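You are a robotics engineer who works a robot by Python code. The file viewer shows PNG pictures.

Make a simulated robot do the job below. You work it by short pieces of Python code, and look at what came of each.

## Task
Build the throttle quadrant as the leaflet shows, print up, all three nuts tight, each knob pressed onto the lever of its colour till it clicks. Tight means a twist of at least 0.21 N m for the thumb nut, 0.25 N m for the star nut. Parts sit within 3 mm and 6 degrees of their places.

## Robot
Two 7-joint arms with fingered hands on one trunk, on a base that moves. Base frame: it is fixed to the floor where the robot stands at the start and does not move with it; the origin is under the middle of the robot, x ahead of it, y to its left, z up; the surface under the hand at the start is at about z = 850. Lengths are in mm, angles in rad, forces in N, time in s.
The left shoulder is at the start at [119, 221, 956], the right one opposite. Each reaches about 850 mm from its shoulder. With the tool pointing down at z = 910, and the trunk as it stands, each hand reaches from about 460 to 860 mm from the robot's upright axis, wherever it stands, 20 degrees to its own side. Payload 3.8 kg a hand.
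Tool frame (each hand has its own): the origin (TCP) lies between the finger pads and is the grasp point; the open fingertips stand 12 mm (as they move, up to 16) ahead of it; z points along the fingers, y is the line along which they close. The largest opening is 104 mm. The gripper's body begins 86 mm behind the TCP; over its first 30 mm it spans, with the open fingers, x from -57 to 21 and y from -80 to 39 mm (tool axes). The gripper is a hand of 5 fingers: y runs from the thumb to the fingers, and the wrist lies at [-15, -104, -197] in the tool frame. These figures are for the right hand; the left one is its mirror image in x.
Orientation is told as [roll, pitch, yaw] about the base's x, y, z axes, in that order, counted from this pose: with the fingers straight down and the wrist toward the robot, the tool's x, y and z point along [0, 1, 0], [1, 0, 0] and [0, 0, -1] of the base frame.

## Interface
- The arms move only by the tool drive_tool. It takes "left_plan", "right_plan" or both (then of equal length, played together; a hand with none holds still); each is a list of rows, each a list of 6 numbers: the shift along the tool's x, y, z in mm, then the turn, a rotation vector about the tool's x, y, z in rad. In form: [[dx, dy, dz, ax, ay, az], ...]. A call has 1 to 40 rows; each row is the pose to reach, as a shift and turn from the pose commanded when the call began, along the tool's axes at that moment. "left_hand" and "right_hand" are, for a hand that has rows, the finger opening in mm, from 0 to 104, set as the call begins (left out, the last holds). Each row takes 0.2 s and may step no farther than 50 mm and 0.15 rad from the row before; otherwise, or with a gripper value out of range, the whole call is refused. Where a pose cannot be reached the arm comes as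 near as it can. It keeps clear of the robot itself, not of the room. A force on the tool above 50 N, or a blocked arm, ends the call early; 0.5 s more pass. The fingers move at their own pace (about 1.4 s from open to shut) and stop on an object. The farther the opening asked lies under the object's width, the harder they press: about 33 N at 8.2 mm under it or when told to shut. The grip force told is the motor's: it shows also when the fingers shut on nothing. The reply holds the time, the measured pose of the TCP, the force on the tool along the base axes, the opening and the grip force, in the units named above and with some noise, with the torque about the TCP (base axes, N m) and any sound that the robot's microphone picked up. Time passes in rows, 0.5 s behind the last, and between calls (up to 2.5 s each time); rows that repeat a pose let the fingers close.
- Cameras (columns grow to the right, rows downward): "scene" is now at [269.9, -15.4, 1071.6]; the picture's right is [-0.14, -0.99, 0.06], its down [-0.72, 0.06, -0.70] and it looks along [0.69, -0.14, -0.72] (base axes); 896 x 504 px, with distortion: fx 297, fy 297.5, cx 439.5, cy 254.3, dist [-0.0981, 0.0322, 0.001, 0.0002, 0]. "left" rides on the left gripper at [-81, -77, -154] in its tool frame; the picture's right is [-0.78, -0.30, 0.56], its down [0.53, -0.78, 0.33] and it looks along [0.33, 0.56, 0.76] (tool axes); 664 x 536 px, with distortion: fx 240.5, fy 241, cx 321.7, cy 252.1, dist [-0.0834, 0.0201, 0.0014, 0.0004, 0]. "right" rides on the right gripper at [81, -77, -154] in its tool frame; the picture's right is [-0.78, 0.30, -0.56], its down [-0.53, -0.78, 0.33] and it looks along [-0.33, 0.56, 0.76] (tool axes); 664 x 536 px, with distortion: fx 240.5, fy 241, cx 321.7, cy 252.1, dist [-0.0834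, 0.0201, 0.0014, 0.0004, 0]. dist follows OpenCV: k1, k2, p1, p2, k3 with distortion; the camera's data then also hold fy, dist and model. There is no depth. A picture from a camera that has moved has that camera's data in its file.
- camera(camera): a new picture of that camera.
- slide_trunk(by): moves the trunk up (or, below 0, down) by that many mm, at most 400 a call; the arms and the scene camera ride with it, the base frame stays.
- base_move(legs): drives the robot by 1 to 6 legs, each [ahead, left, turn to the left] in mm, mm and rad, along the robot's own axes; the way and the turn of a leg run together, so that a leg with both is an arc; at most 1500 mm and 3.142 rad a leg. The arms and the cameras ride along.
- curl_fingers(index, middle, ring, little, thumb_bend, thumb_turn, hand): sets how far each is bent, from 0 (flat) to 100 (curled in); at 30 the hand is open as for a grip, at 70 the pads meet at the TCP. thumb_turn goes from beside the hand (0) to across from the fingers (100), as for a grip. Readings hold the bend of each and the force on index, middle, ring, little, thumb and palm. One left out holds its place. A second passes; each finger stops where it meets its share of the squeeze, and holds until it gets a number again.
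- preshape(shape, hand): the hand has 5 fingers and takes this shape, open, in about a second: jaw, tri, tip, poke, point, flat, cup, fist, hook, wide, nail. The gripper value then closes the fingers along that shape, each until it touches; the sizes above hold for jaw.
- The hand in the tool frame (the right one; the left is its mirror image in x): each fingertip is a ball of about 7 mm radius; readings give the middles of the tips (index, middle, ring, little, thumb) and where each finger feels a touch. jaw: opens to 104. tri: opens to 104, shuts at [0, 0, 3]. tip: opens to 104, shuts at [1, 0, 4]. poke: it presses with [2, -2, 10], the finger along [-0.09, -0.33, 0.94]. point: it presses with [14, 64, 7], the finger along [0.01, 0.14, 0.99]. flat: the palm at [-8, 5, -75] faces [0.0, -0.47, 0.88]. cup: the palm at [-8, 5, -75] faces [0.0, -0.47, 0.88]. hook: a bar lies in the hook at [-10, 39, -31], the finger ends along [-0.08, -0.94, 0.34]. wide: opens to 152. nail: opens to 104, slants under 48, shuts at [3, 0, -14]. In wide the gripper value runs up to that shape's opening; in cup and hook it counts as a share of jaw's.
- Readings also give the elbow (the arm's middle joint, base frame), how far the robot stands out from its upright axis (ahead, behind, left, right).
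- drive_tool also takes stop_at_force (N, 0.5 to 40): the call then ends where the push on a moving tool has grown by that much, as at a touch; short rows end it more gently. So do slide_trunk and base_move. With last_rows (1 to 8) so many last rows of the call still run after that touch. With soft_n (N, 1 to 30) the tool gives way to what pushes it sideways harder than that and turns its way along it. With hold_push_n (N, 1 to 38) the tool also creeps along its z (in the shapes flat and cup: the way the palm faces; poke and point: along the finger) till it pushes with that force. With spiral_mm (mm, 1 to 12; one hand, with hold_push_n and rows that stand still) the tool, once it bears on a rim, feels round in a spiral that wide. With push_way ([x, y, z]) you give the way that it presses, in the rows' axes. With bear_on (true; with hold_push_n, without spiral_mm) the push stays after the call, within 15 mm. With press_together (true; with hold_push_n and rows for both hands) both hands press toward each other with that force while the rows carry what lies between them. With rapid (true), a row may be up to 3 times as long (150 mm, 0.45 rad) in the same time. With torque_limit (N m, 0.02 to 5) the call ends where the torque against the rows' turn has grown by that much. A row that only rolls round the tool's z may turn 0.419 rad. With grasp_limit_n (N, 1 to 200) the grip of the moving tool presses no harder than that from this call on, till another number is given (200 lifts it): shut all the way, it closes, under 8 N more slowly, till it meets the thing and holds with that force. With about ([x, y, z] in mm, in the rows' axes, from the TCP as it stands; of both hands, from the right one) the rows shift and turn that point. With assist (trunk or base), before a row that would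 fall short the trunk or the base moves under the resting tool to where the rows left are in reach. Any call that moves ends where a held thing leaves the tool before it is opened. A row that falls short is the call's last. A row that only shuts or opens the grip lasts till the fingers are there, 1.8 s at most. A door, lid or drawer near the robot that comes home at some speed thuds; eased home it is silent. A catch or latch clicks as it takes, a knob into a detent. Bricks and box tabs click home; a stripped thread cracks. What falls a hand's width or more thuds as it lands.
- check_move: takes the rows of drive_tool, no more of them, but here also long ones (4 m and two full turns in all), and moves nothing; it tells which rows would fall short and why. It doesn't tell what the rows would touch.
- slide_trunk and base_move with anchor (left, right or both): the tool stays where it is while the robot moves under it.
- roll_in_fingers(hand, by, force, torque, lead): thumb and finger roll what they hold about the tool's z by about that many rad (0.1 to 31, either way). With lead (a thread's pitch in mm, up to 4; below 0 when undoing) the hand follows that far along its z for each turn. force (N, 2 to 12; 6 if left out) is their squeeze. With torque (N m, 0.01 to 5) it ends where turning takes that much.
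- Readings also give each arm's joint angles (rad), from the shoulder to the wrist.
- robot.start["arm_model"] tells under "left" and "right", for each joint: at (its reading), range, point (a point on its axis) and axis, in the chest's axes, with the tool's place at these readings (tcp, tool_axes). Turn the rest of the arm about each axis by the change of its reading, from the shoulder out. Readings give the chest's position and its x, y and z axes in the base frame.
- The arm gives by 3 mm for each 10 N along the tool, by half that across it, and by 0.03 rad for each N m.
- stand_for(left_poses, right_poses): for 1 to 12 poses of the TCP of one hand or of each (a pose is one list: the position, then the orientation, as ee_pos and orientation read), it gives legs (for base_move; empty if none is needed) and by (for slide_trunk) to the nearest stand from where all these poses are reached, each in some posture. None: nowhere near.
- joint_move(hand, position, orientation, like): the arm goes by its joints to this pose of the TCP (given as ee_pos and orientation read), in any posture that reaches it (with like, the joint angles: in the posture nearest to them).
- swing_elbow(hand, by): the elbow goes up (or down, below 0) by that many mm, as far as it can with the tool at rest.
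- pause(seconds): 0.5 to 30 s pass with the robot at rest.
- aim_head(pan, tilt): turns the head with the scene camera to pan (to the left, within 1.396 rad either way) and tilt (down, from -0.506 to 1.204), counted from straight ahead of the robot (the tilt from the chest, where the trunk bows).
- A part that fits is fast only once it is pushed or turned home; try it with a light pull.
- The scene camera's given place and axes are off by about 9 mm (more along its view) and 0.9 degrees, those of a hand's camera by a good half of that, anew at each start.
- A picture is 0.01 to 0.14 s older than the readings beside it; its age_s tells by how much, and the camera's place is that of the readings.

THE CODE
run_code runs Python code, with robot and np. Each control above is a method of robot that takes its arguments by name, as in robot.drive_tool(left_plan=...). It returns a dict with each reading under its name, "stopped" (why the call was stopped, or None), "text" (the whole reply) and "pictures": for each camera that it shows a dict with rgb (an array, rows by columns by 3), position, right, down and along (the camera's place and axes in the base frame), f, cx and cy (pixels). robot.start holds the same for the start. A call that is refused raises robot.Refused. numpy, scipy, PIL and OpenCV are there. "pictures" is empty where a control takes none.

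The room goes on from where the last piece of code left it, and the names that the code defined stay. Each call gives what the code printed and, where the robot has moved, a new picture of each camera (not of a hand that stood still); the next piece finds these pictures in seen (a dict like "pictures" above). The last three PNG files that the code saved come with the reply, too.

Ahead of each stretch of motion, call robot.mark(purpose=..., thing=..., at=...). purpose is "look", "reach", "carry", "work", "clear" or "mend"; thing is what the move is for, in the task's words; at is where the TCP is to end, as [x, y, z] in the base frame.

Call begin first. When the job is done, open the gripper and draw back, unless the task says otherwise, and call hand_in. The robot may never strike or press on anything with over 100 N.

Request:
begin()

```text
The code runs in /workdir/runs/start0.
t: 0.0
left_ee_pos: [494.0, 180.4, 1105.4]
left_orientation: [0.0, 0.001, 0.0]
left_ft_force: [-0.5, -0.6, 0.4]
left_wrist_torque: [0.02, 0.0, 0.01]
left_gripper_width: 103.7
left_grip_force: 0.0
left_shape: jaw
left_bend: [30.0, 30.0, 30.0, 30.0, 30.0, 97.0]
left_finger forces: [0.0, 0.0, 0.0, 0.0, 0.0, 0.1]
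left_fingertips: [[-6.7, 58.2, 2.3], [10.9, 58.9, 3.3], [28.2, 60.3, -0.2], [43.1, 56.5, -19.0], [-0.5, -58.0, 2.4]]
left_joint angles: [2.438, 0.801, -1.019, 1.765, 1.525, -2.011, 0.918]
left_elbow: [308.4, 412.6, 1066.9]
right_ee_pos: [530.3, -277.1, 1151.8]
right_orientation: [0.001, 0.001, -0.001]
right_ft_force: [0.1, -0.4, -0.7]
right_wrist_torque: [0.0, -0.01, 0.0]
right_gripper_width: 103.6
right_grip_force: 0.1
right_shape: jaw
right_bend: [30.0, 30.0, 30.0, 30.0, 30.0, 97.0]
right_finger forces: [0.0, 0.1, 0.0, 0.1, 0.0, 0.1]
right_fingertips: [[5.4, 58.2, 3.1], [-11.3, 59.0, 3.4], [-27.3, 59.1, 0.0], [-43.6, 56.7, -18.9], [0.5, -59.3, 2.4]]
right_joint angles: [2.524, 0.852, -1.051, 1.454, -1.693, 2.011, -2.583]
right_elbow: [292.5, -424.6, 1078.2]
trunk travel left (down, up): [-64.0, 392.0]
robot x, y, heading: [1.4, 0.4, 0.007]
stands out: [605.0, 326.0, 491.0, 500.0]
chest position: [82.5, 0.1, 971.0]
chest axes: [[0.9215, 0.0, -0.3883], [0.0, 1.0, 0.0], [0.3883, 0.0, 0.9215]]
head pan, tilt: [-0.148, 0.405]
at 0 s; pictures: scene, right, left
```

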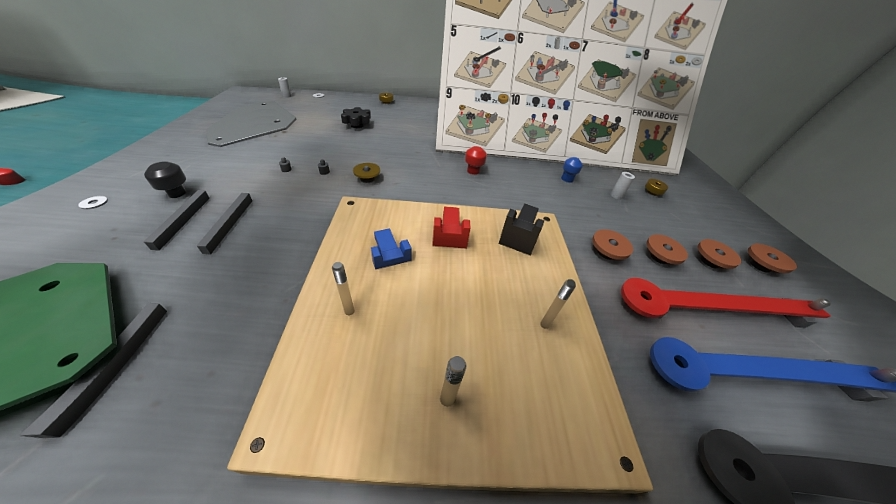

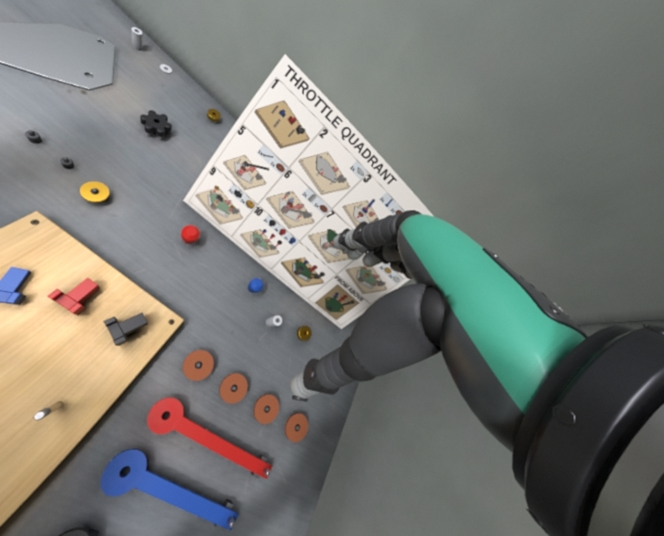

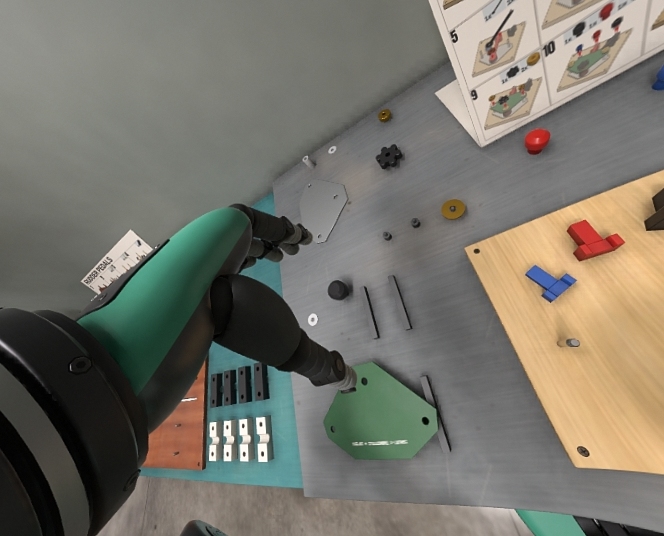

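```python
from PIL import Image
import cv2, os
print(os.getcwd())
print(robot.start.keys())
P0=robot.start['pictures']
for k,v in P0.items():
    print(k,{a:(b if a!='rgb' else b.shape) for a,b in v.items()})
def crop(p,box,s,name):
    im=Image.fromarray(p['rgb']).crop(box)
    im=im.resize((im.width*s,im.height*s),Image.BICUBIC); im.save(name)
crop(P0['scene'],(420,0,740,190),4,'a.png')
crop(P0['right'],(170,40,450,340),4,'b.png')
print(robot.start['arm_model'])
```

```text
/workdir/runs/start0
dict_keys(['stopped', 'text', 't', 'left_ee_pos', 'left_orientation', 'left_ft_force', 'left_wrist_torque', 'left_gripper_width', 'left_grip_force', 'left_shape', 'left_bend', 'left_finger forces', 'left_fingertips', 'left_joint angles', 'left_elbow', 'right_ee_pos', 'right_orientation', 'right_ft_force', 'right_wrist_torque', 'right_gripper_width', 'right_grip_force', 'right_shape', 'right_bend', 'right_finger forces', 'right_fingertips', 'right_joint angles', 'right_elbow', 'trunk travel left (down, up)', 'robot x, y, heading', 'stands out', 'chest position', 'chest axes', 'head pan, tilt', 'pictures', 'arm_model'])
scene {'position': array([ 269.9,  -15.4, 1071.6]), 'right': array([-0.1357, -0.9891,  0.0572]), 'down': array([-0.7158,  0.058 , -0.6959]), 'along': array([ 0.685 , -0.1354, -0.7158]), 'f': 297.0, 'cx': 439.5, 'cy': 254.3, 'fy': 297.5, 'dist': array([-0.0981,  0.0322,  0.001 ,  0.0002,  0.    ]), 'model': 'radial', 'age_s': 0.081, 'rgb': (504, 896, 3)}
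right {'position': array([ 452. , -194.9, 1307.3]), 'right': array([ 0.297 , -0.7765,  0.5557]), 'down': array([-0.7772, -0.5347, -0.3318]), 'along': array([ 0.5547, -0.3334, -0.7622]), 'f': 240.5, 'cx': 321.7, 'cy': 252.1, 'fy': 241.0, 'dist': array([-0.0834,  0.0201,  0.0014,  0.0004,  0.    ]), 'model': 'radial', 'age_s': 0.083, 'rgb': (536, 664, 3)}
left {'position': array([ 417.5,   99.8, 1259.6]), 'right': array([-0.2952, -0.7766, -0.5565]), 'down': array([-0.7776,  0.5338, -0.3323]), 'along': array([ 0.5551,  0.3347, -0.7615]), 'f': 240.5, 'cx': 321.7, 'cy': 252.1, 'fy': 241.0, 'dist': array([-0.0834,  0.0201,  0.0014,  0.0004,  0.    ]), 'model': 'radial', 'age_s': 0.084, 'rgb': (536, 664, 3)}
{'left': {'at': [2.43875, 0.80076, -1.0184, 1.76366, 1.52524, -2.0101, 0.91857], 'range': [[-1.15192, 2.96706], [-0.40143, 2.56563], [-2.56563, 2.56563], [0.03491, 2.51327], [-2.86234, 2.86234], [-2.00713, 2.00713], [-3.00197, 3.00197]], 'point': [[39.6, 152.1, 0.1], [39.6, 221.1, 0.1], [79.0, 284.0, 46.7], [170.7, 413.2, 179.1], [174.1, 355.2, 271.4], [153.7, 194.8, 425.0], [201.2, 194.8, 397.3]], 'axis': [[0.0, -1.0, 0.0], [-0.7632, 0.0, 0.6461], [-0.4498, -0.7179, -0.5313], [0.8931, -0.3652, -0.2625], [0.0917, 0.7193, -0.6887], [-0.3992, -0.607, -0.6871], [-0.8646, 0.0, 0.5024]], 'slides': [False, False, False, False, False, False, False], 'tcp': [326.5, 179.8, 283.7], 'tool_axes': [[0.0, 1.0, 0.0], [0.9216, 0.0, 0.3882], [0.3882, 0.0, -0.9216]]}, 'right': {'at': [2.52305, 0.85259, -1.04999, 1.45438, -1.69314, 2.00992, -2.58291], 'range': [[-1.15192, 2.96706], [-0.40143, 2.56563], [-2.56563, 2.56563], [0.03491, 2.51327], [-2.86234, 2.86234], [-2.00713, 2.00713], [-3.00197, 3.00197]], 'point': [[39.6, -152.1, 0.1], [39.6, -221.1, 0.1], [73.0, -287.1, 47.1], [150.1, -424.1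, 181.0], [163.3, -397.8, 286.0], [167.2, -290.9, 481.7], [214.7, -290.9, 454.1]], 'axis': [[0.0, -1.0, 0.0], [0.8149, 0.0, -0.5796], [0.3814, -0.7529, 0.5363], [-0.924, -0.3275, 0.1974], [0.0175, 0.4795, 0.8774], [-0.2663, 0.848, -0.4581], [0.8648, 0.0004, -0.5021]], 'slides': [False, False, False, False, False, False, False], 'tcp': [340.0, -275.8, 340.6], 'tool_axes': [[-0.0002, 1.0, 0.0003], [0.9214, 0.0001, 0.3885], [0.3885, 0.0004, -0.9214]]}}
at 0 s; pictures: a.png, b.png
```

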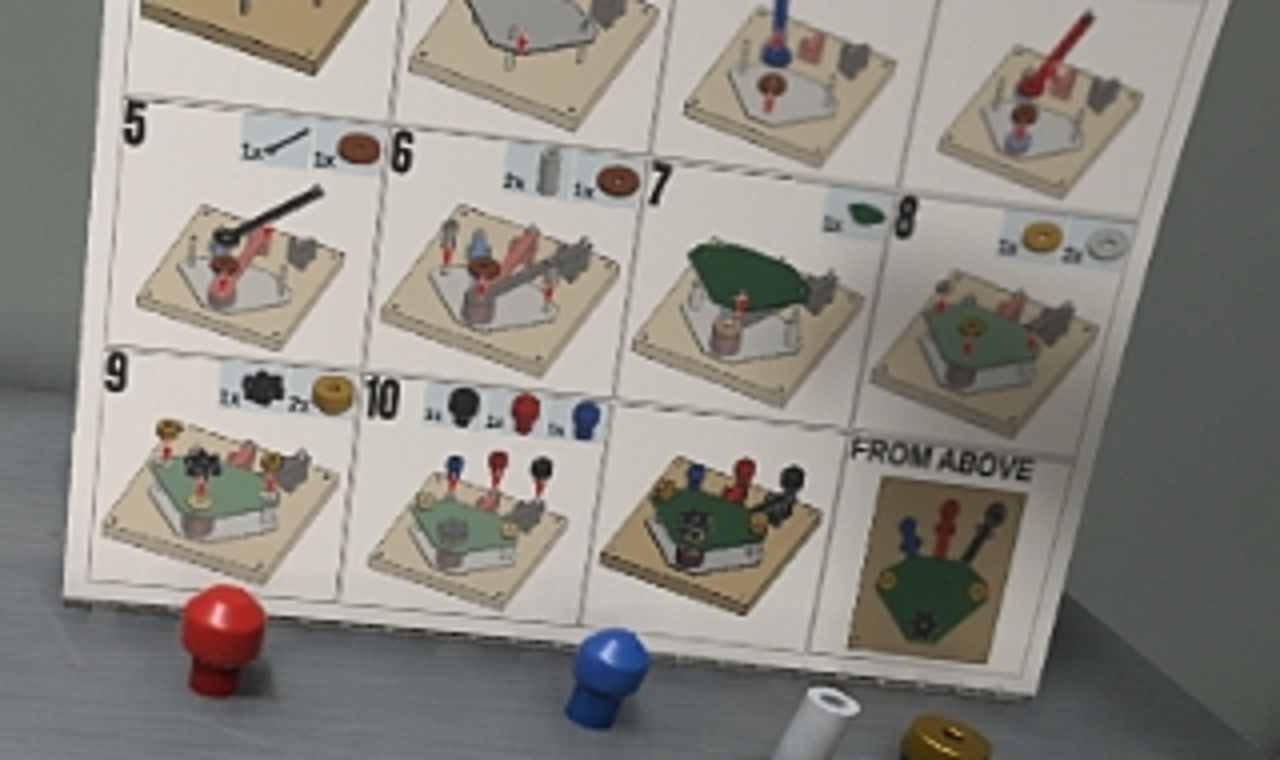

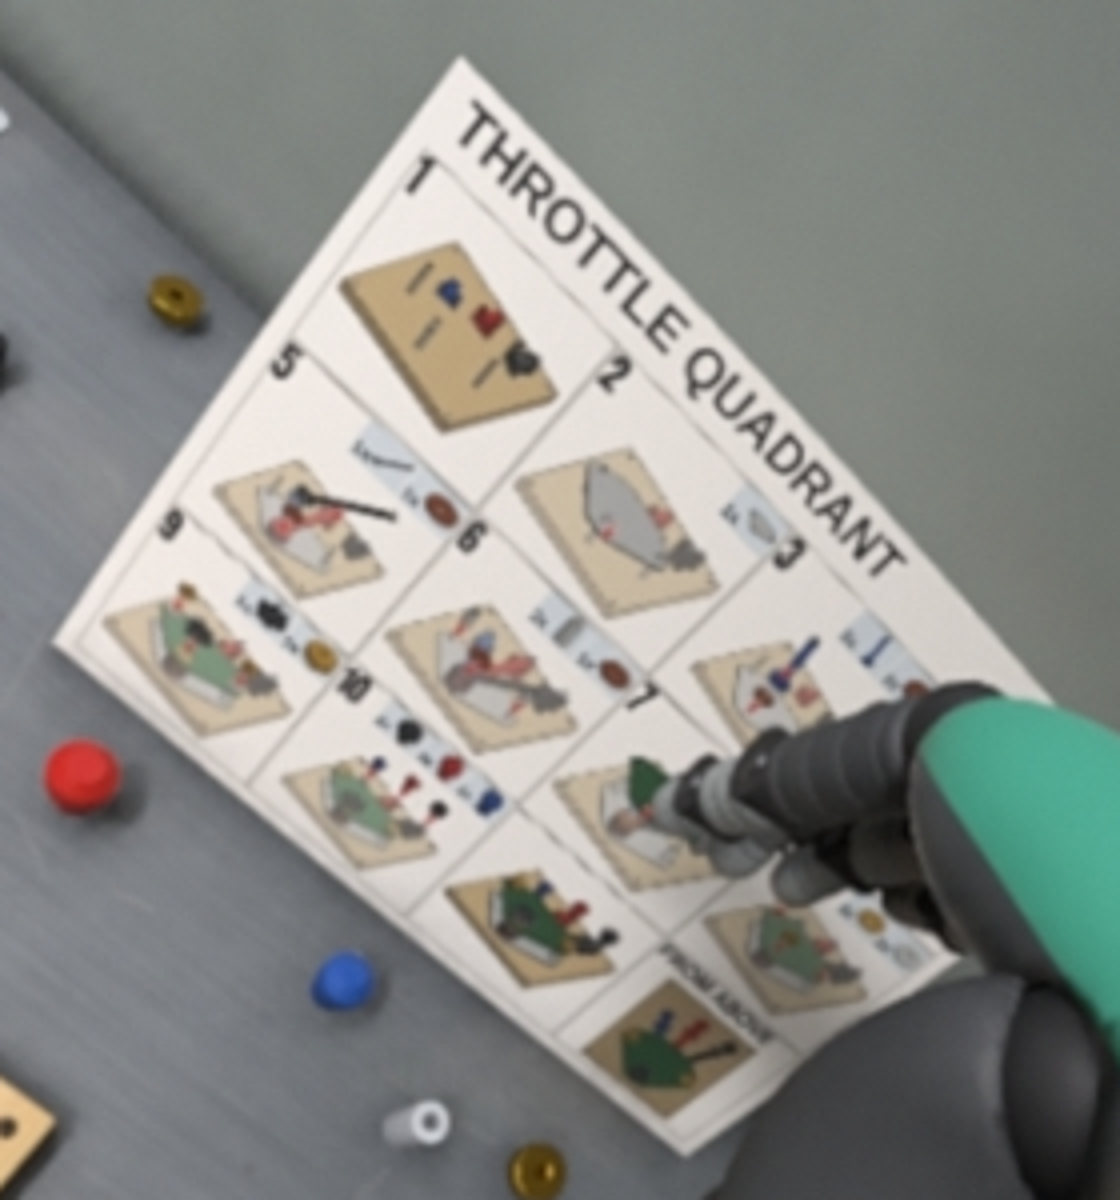

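```python
robot.mark(purpose="look",thing="leaflet",at=[530,-277,1152])
r=robot.aim_head(pan=-0.40,tilt=0.0)
print(r['text'])
P1=r['pictures']['scene']
print({a:b for a,b in P1.items() if a!='rgb'})
Image.fromarray(P1['rgb']).save('s1.png')
```

```text
t: 1.3
left_ee_pos: [494.0, 180.4, 1105.4]
left_orientation: [0.0, 0.001, 0.0]
left_ft_force: [0.0, 0.0, 0.5]
left_wrist_torque: [0.02, 0.02, 0.02]
left_gripper_width: 103.7
left_grip_force: 0.1
left_shape: jaw
left_bend: [30.0, 30.0, 30.0, 30.0, 30.0, 97.0]
left_finger forces: [0.0, 0.0, 0.1, 0.1, 0.1, 0.1]
left_fingertips: [[-6.7, 58.2, 2.3], [10.9, 58.9, 3.3], [28.2, 60.3, -0.2], [43.1, 56.5, -19.0], [-0.5, -58.0, 2.4]]
left_joint angles: [2.438, 0.801, -1.019, 1.765, 1.525, -2.011, 0.918]
left_elbow: [308.4, 412.6, 1066.9]
right_ee_pos: [530.3, -277.2, 1151.8]
right_orientation: [0.001, 0.001, -0.001]
right_ft_force: [-0.2, 1.2, 0.4]
right_wrist_torque: [0.03, -0.01, -0.02]
right_gripper_width: 103.6
right_grip_force: 0.0
right_shape: jaw
right_bend: [30.0, 30.0, 30.0, 30.0, 30.0, 97.0]
right_finger forces: [0.0, 0.1, 0.0, 0.1, 0.1, 0.0]
right_fingertips: [[5.4, 58.2, 3.1], [-11.3, 59.0, 3.4], [-27.3, 59.1, 0.0], [-43.6, 56.7, -18.9], [0.5, -59.3, 2.4]]
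right_joint angles: [2.524, 0.852, -1.051, 1.454, -1.693, 2.011, -2.583]
right_elbow: [292.5, -424.6, 1078.2]
trunk travel left (down, up): [-64.0, 392.0]
robot x, y, heading: [1.4, 0.4, 0.007]
stands out: [605.0, 326.0, 491.0, 500.0]
chest position: [82.5, 0.1, 971.0]
chest axes: [[0.9215, 0.0, -0.3883], [0.0, 1.0, 0.0], [0.3883, 0.0, 0.9215]]
head pan, tilt: [-0.401, 0.002]
Traceback (most recent call last):
  File "code2", line 5, in <module>
    P1=r['pictures']['scene']
       ~~~~~~~~~~~~~^^^^^^^^^
KeyError: 'scene'
at 1 s; pictures: scene
```

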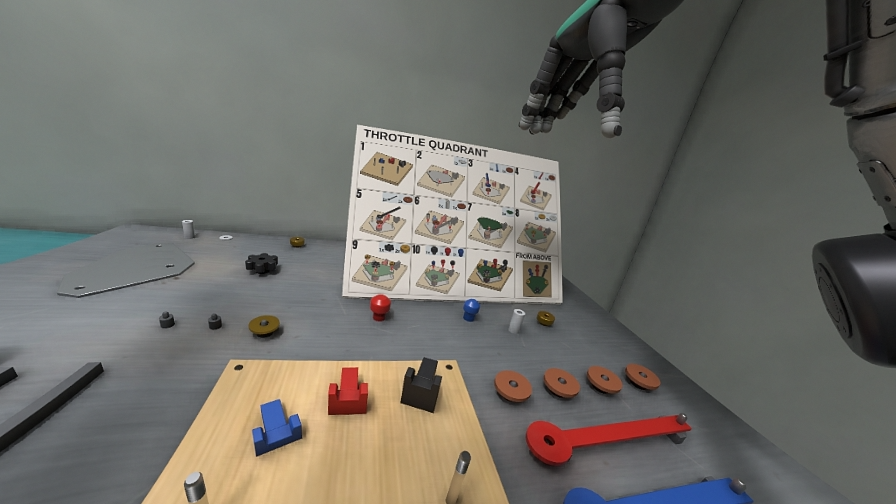

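```python
def shot(cam,n=1):
    ps=[robot.camera(camera=cam)['pictures'][cam] for _ in range(n)]
    p=dict(ps[-1])
    if n>1: p['rgb']=np.mean([q['rgb'].astype(float) for q in ps],0).round().astype(np.uint8)
    return p
def crop(p,box,s,name):
    im=Image.fromarray(p['rgb']).crop(box)
    im=im.resize((im.width*s,im.height*s),Image.LANCZOS); im.save(name)
r=robot.camera(camera='scene'); print(r['t'] if 't' in r else r.keys())
P1=shot('scene',5)
print({a:b for a,b in P1.items() if a!='rgb'})
crop(P1,(340,120,570,310),6,'a.png')
crop(P1,(30,200,320,350),5,'b.png')
```

```text
dict_keys(['stopped', 'text', 'taken', 'pictures'])
{'position': array([ 278.4,  -40.2, 1113.9]), 'right': array([-0.3599, -0.9206,  0.1516]), 'down': array([-3.892e-01,  4.000e-04, -9.212e-01]), 'along': array([ 0.8479, -0.3905, -0.3584]), 'f': 297.0, 'cx': 439.5, 'cy': 254.3, 'fy': 297.5, 'dist': array([-0.0981,  0.0322,  0.001 ,  0.0002,  0.    ]), 'model': 'radial', 'age_s': 0.089}
at 1 s; pictures: a.png, b.png
```

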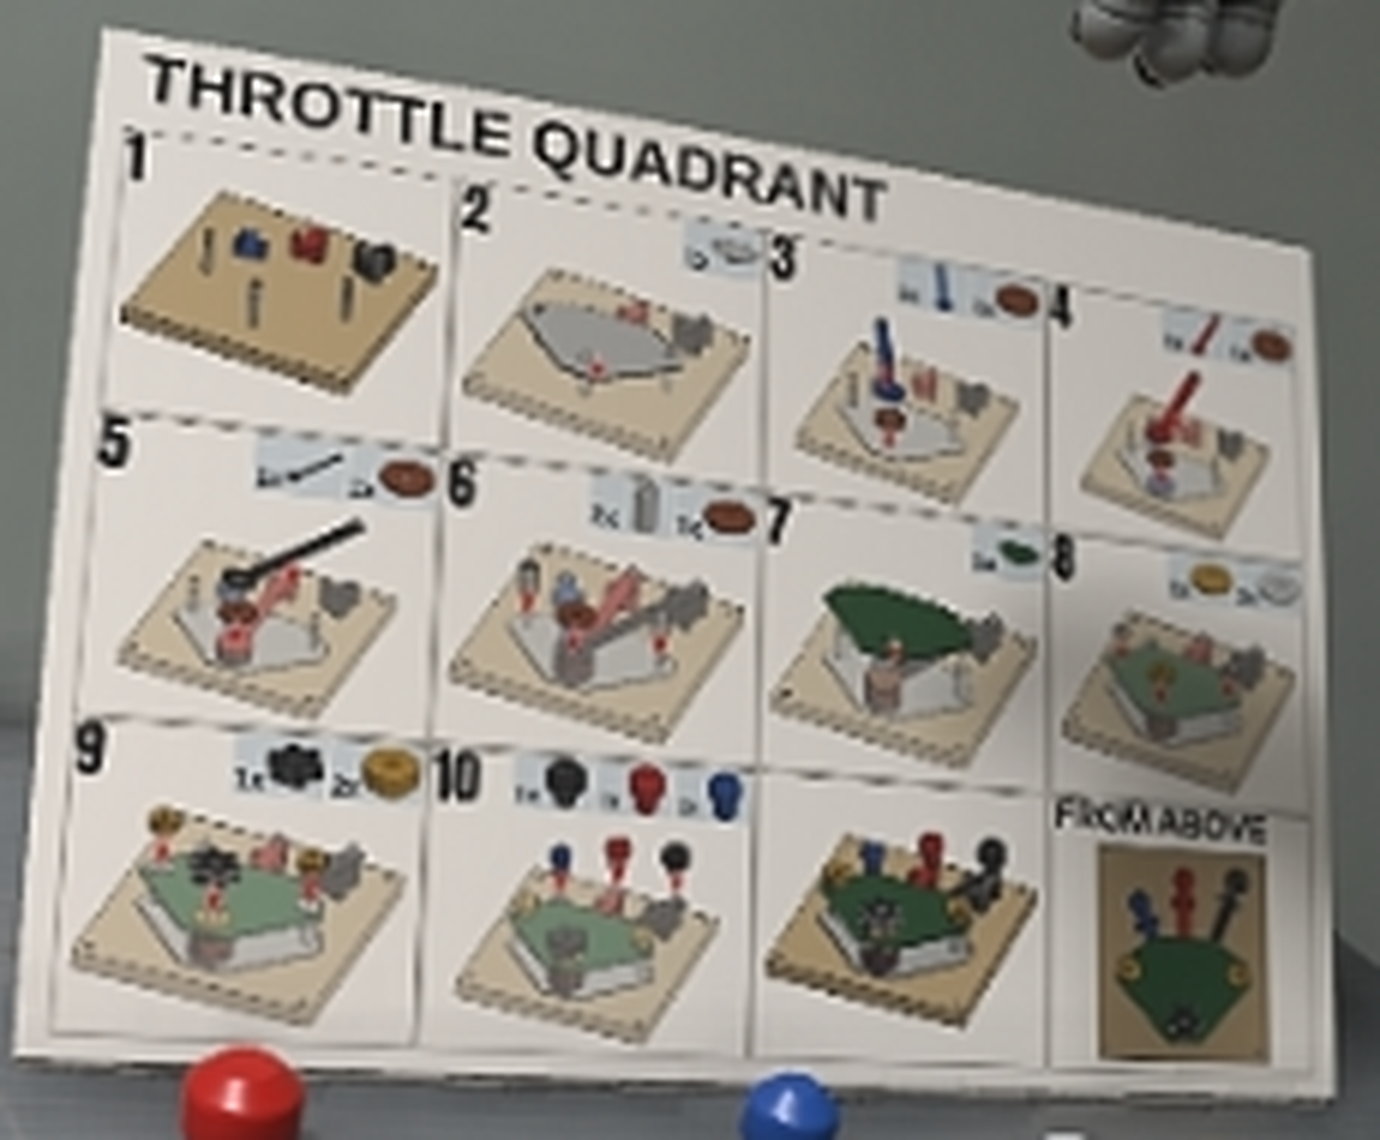

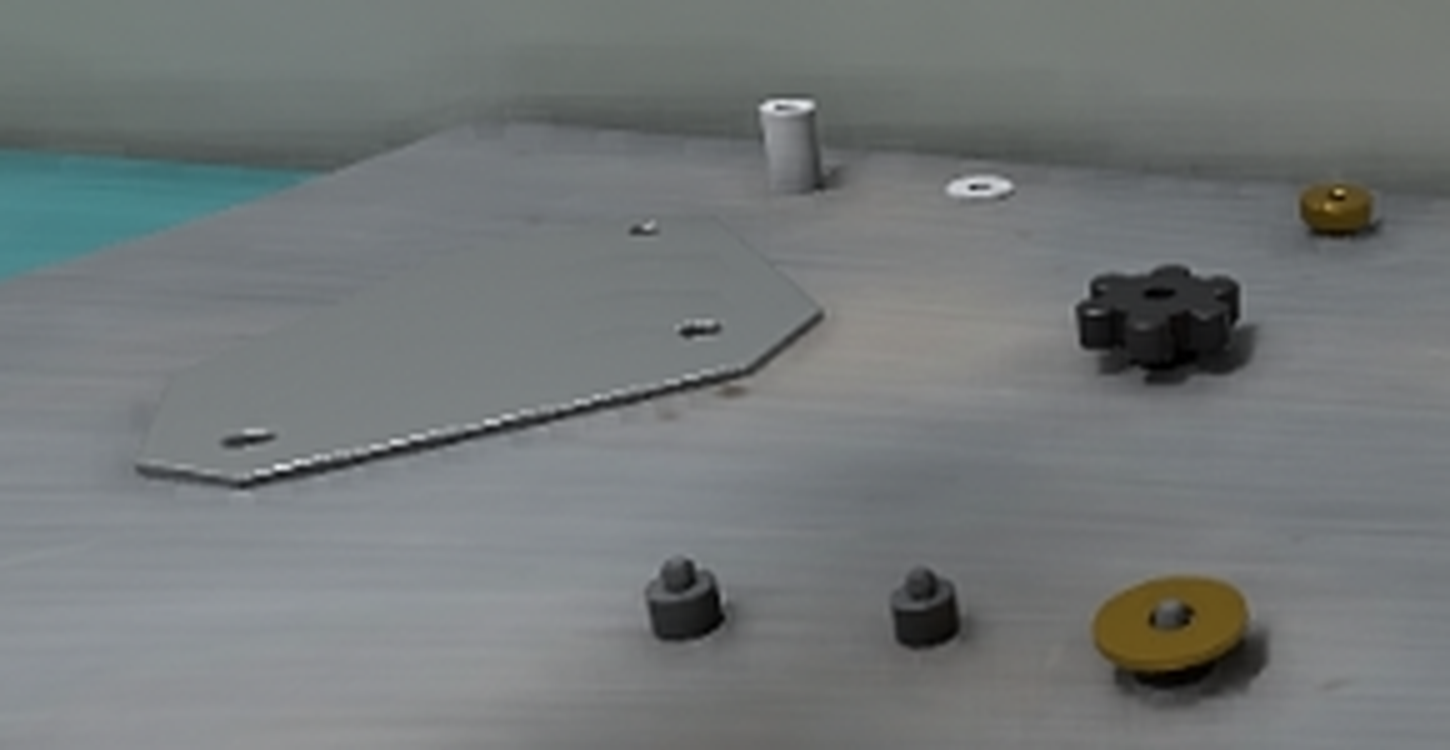

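```python
robot.mark(purpose="look",thing="levers and friction discs",at=[530,-277,1152])
r=robot.aim_head(pan=-0.75,tilt=0.62)
P2=shot('scene',4)
print({a:b for a,b in P2.items() if a!='rgb'})
robot.mark(purpose="look",thing="plates, washers and nuts",at=[494,180,1105])
r=robot.aim_head(pan=0.62,tilt=0.42)
P3=shot('scene',4)
print({a:b for a,b in P3.items() if a!='rgb'})
crop(P2,(0,0,896,504),2,'a.png')
crop(P3,(0,0,896,504),2,'b.png')
```

```text
{'position': array([ 232.4,  -67. , 1063.6]), 'right': array([-0.6284, -0.7315,  0.2648]), 'down': array([-0.7078,  0.3964, -0.5847]), 'along': array([ 0.3227, -0.5548, -0.7668]), 'f': 297.0, 'cx': 439.5, 'cy': 254.3, 'fy': 297.5, 'dist': array([-0.0981,  0.0322,  0.001 ,  0.0002,  0.    ]), 'model': 'radial', 'age_s': 0.104}
{'position': array([ 252.1,   60.4, 1077.3]), 'right': array([ 0.5358, -0.8136, -0.2258]), 'down': array([-0.6605, -0.2373, -0.7124]), 'along': array([ 0.526 ,  0.5308, -0.6645]), 'f': 297.0, 'cx': 439.5, 'cy': 254.3, 'fy': 297.5, 'dist': array([-0.0981,  0.0322,  0.001 ,  0.0002,  0.    ]), 'model': 'radial', 'age_s': 0.087}
at 5 s; pictures: scene, a.png, b.png
```

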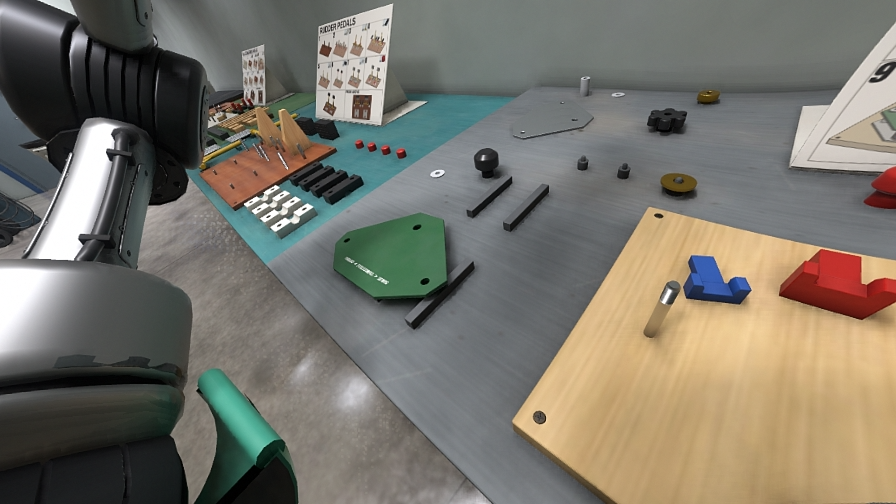

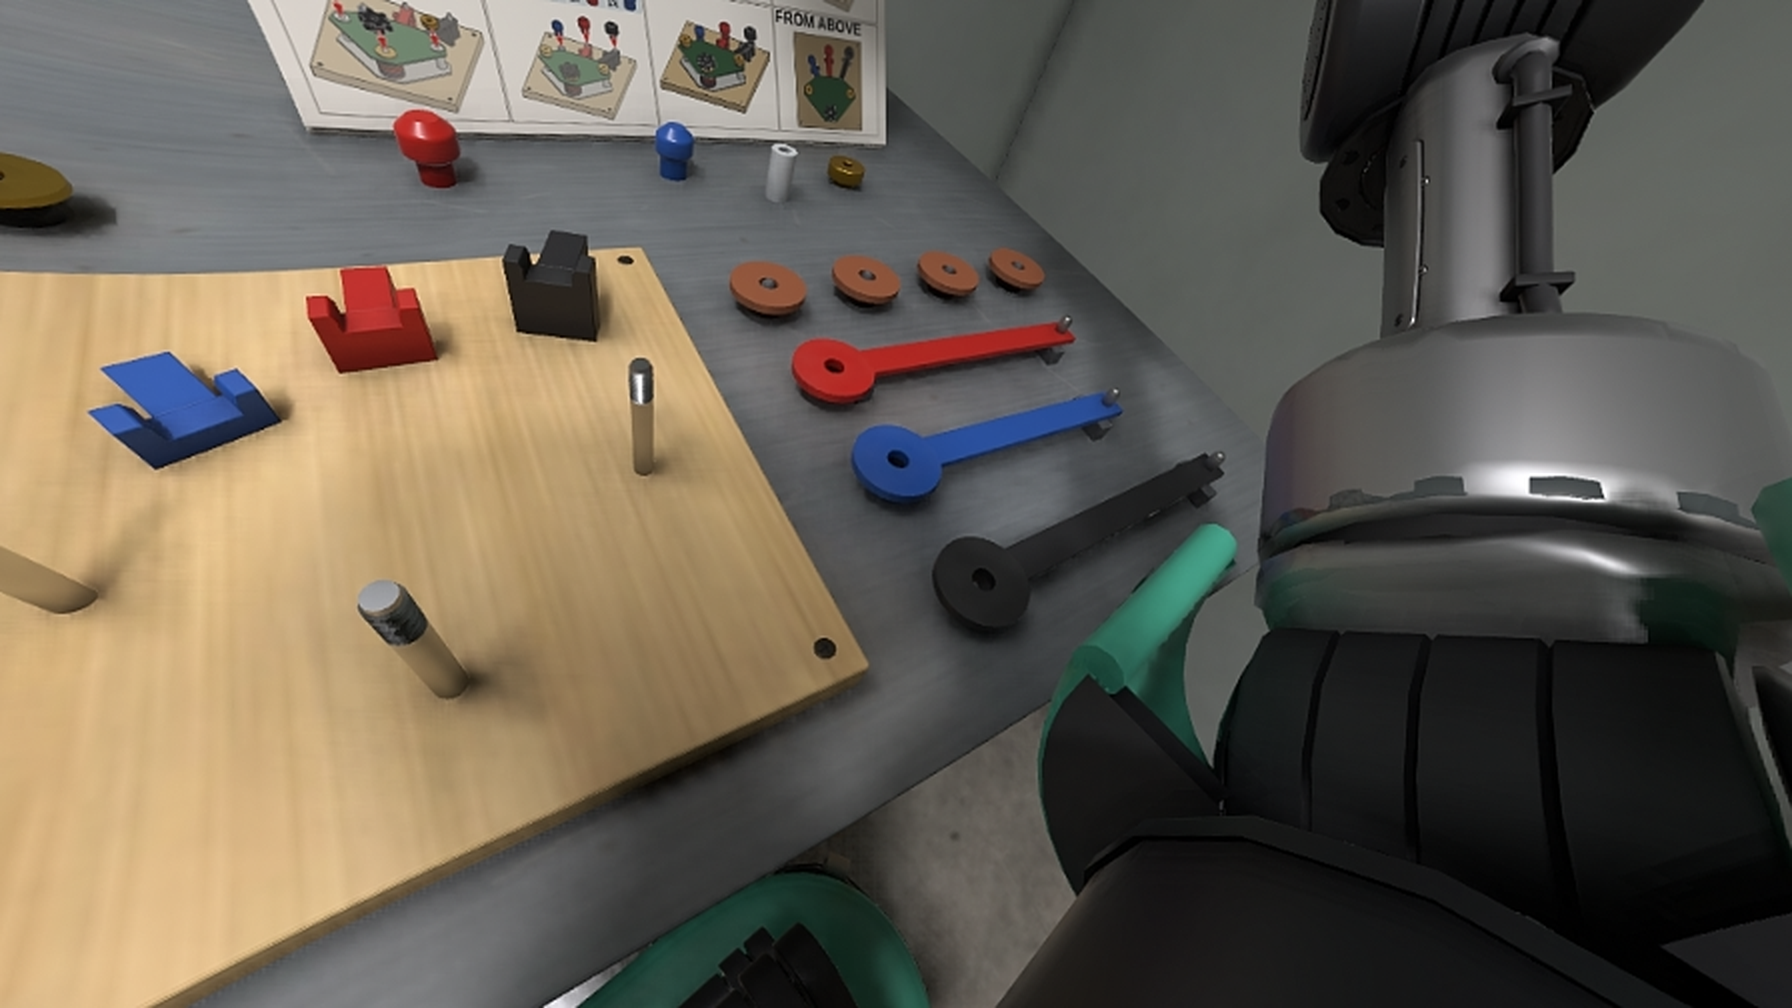

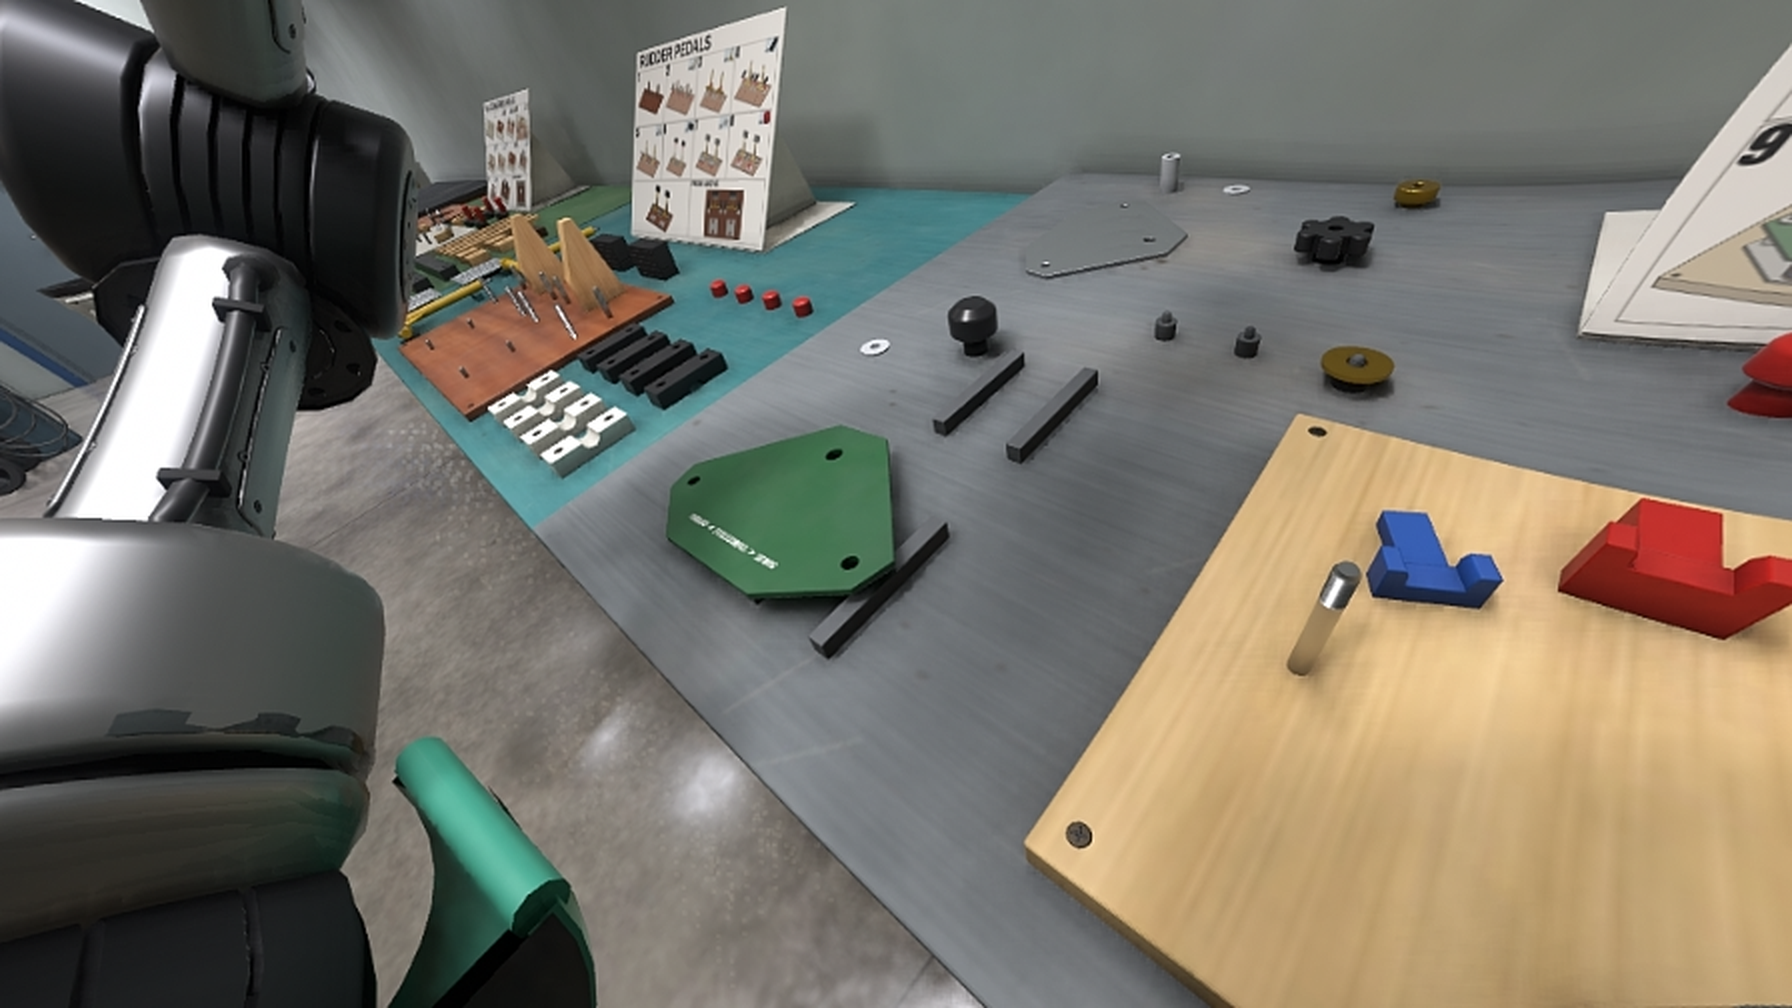

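```python
import pickle
PL0=shot('left',5); PR0=shot('right',5)
from PIL import ImageDraw
def zoom(p,box,s,name=None,grid=10,pts=None,gain=1.0):
    rgb=p['rgb']
    if gain!=1.0: rgb=(255*(rgb/255.)**(1/gain)).astype(np.uint8)
    im=Image.fromarray(rgb).crop(box)
    im=im.resize((im.width*s,im.height*s),Image.BICUBIC)
    d=ImageDraw.Draw(im)
    if grid:
        for x in range((box[0]+grid-1)//grid*grid,box[2],grid):
            X=(x-box[0]+.5)*s; d.line([(X,0),(X,6)],fill=(255,255,0)); 
            if x%(2*grid)==0: d.text((X+2,6),str(x),fill=(255,255,0))
        for y in range((box[1]+grid-1)//grid*grid,box[3],grid):
            Y=(y-box[1]+.5)*s; d.line([(0,Y),(6,Y)],fill=(255,255,0)); 
            if y%(2*grid)==0: d.text((8,Y-5),str(y),fill=(255,255,0))
    if pts is not None:
        for q in pts:
            X=(q[0]-box[0]+.5)*s;Y=(q[1]-box[1]+.5)*s
            d.ellipse([X-1.2,Y-1.2,X+1.2,Y+1.2],fill=(255,0,255))
    if name: im.save(name)
    return im
def und(p,uv):
    K=np.array([[p['f'],0,p['cx']],[0,p['fy'],p['cy']],[0,0,1]])
    uv=np.asarray(uv,float).reshape(-1,1,2)
    return cv2.undistortPointsIter(uv,K,np.array(p['dist']),None,None,(3,100,1e-10)).reshape(-1,2)
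def camR(p):
    M=np.stack([p['right'],p['down'],p['along']],1); u,s,vt=np.linalg.svd(M); return u@vt
def ray(p,uv):
    n=und(p,uv); d=np.c_[n,np.ones(len(n))]@camR(p).T
    return d/np.linalg.norm(d,axis=1,keepdims=True)
def onz(p,uv,z):
    d=ray(p,uv); o=np.array(p['position']); t=(z-o[2])/d[:,2]
    return (o+d*t[:,None]).squeeze()
def proj(p,X):
    X=np.asarray(X,float).reshape(-1,3); c=(X-p['position'])@camR(p)
    x=c[:,0]/c[:,2];y=c[:,1]/c[:,2];r2=x*x+y*y;k1,k2,p1,p2,k3=p['dist']
    f=1+k1*r2+k2*r2*r2+k3*r2**3
    xd=x*f+2*p1*x*y+p2*(r2+2*x*x); yd=y*f+p1*(r2+2*y*y)+2*p2*x*y
    return np.c_[xd*p['f']+p['cx'],yd*p['fy']+p['cy']]
def tri(obs):
    A=np.zeros((3,3));b=np.zeros(3)
    for p,uv in obs:
        d=ray(p,uv)[0];M=np.eye(3)-np.outer(d,d);A+=M;b+=M@p['position']
    X=np.linalg.solve(A,b)
    return X,[np.round(proj(p,X)[0]-uv,1) for p,uv in obs]
zoom(PL0,(270,90,664,500),3,'a.png')
zoom(PR0,(0,0,340,536),3,'b.png')
zoom(P3,(320,190,500,340),8,'c.png',gain=1.3)
```

```text
at 5 s; pictures: a.png, b.png, c.png
```

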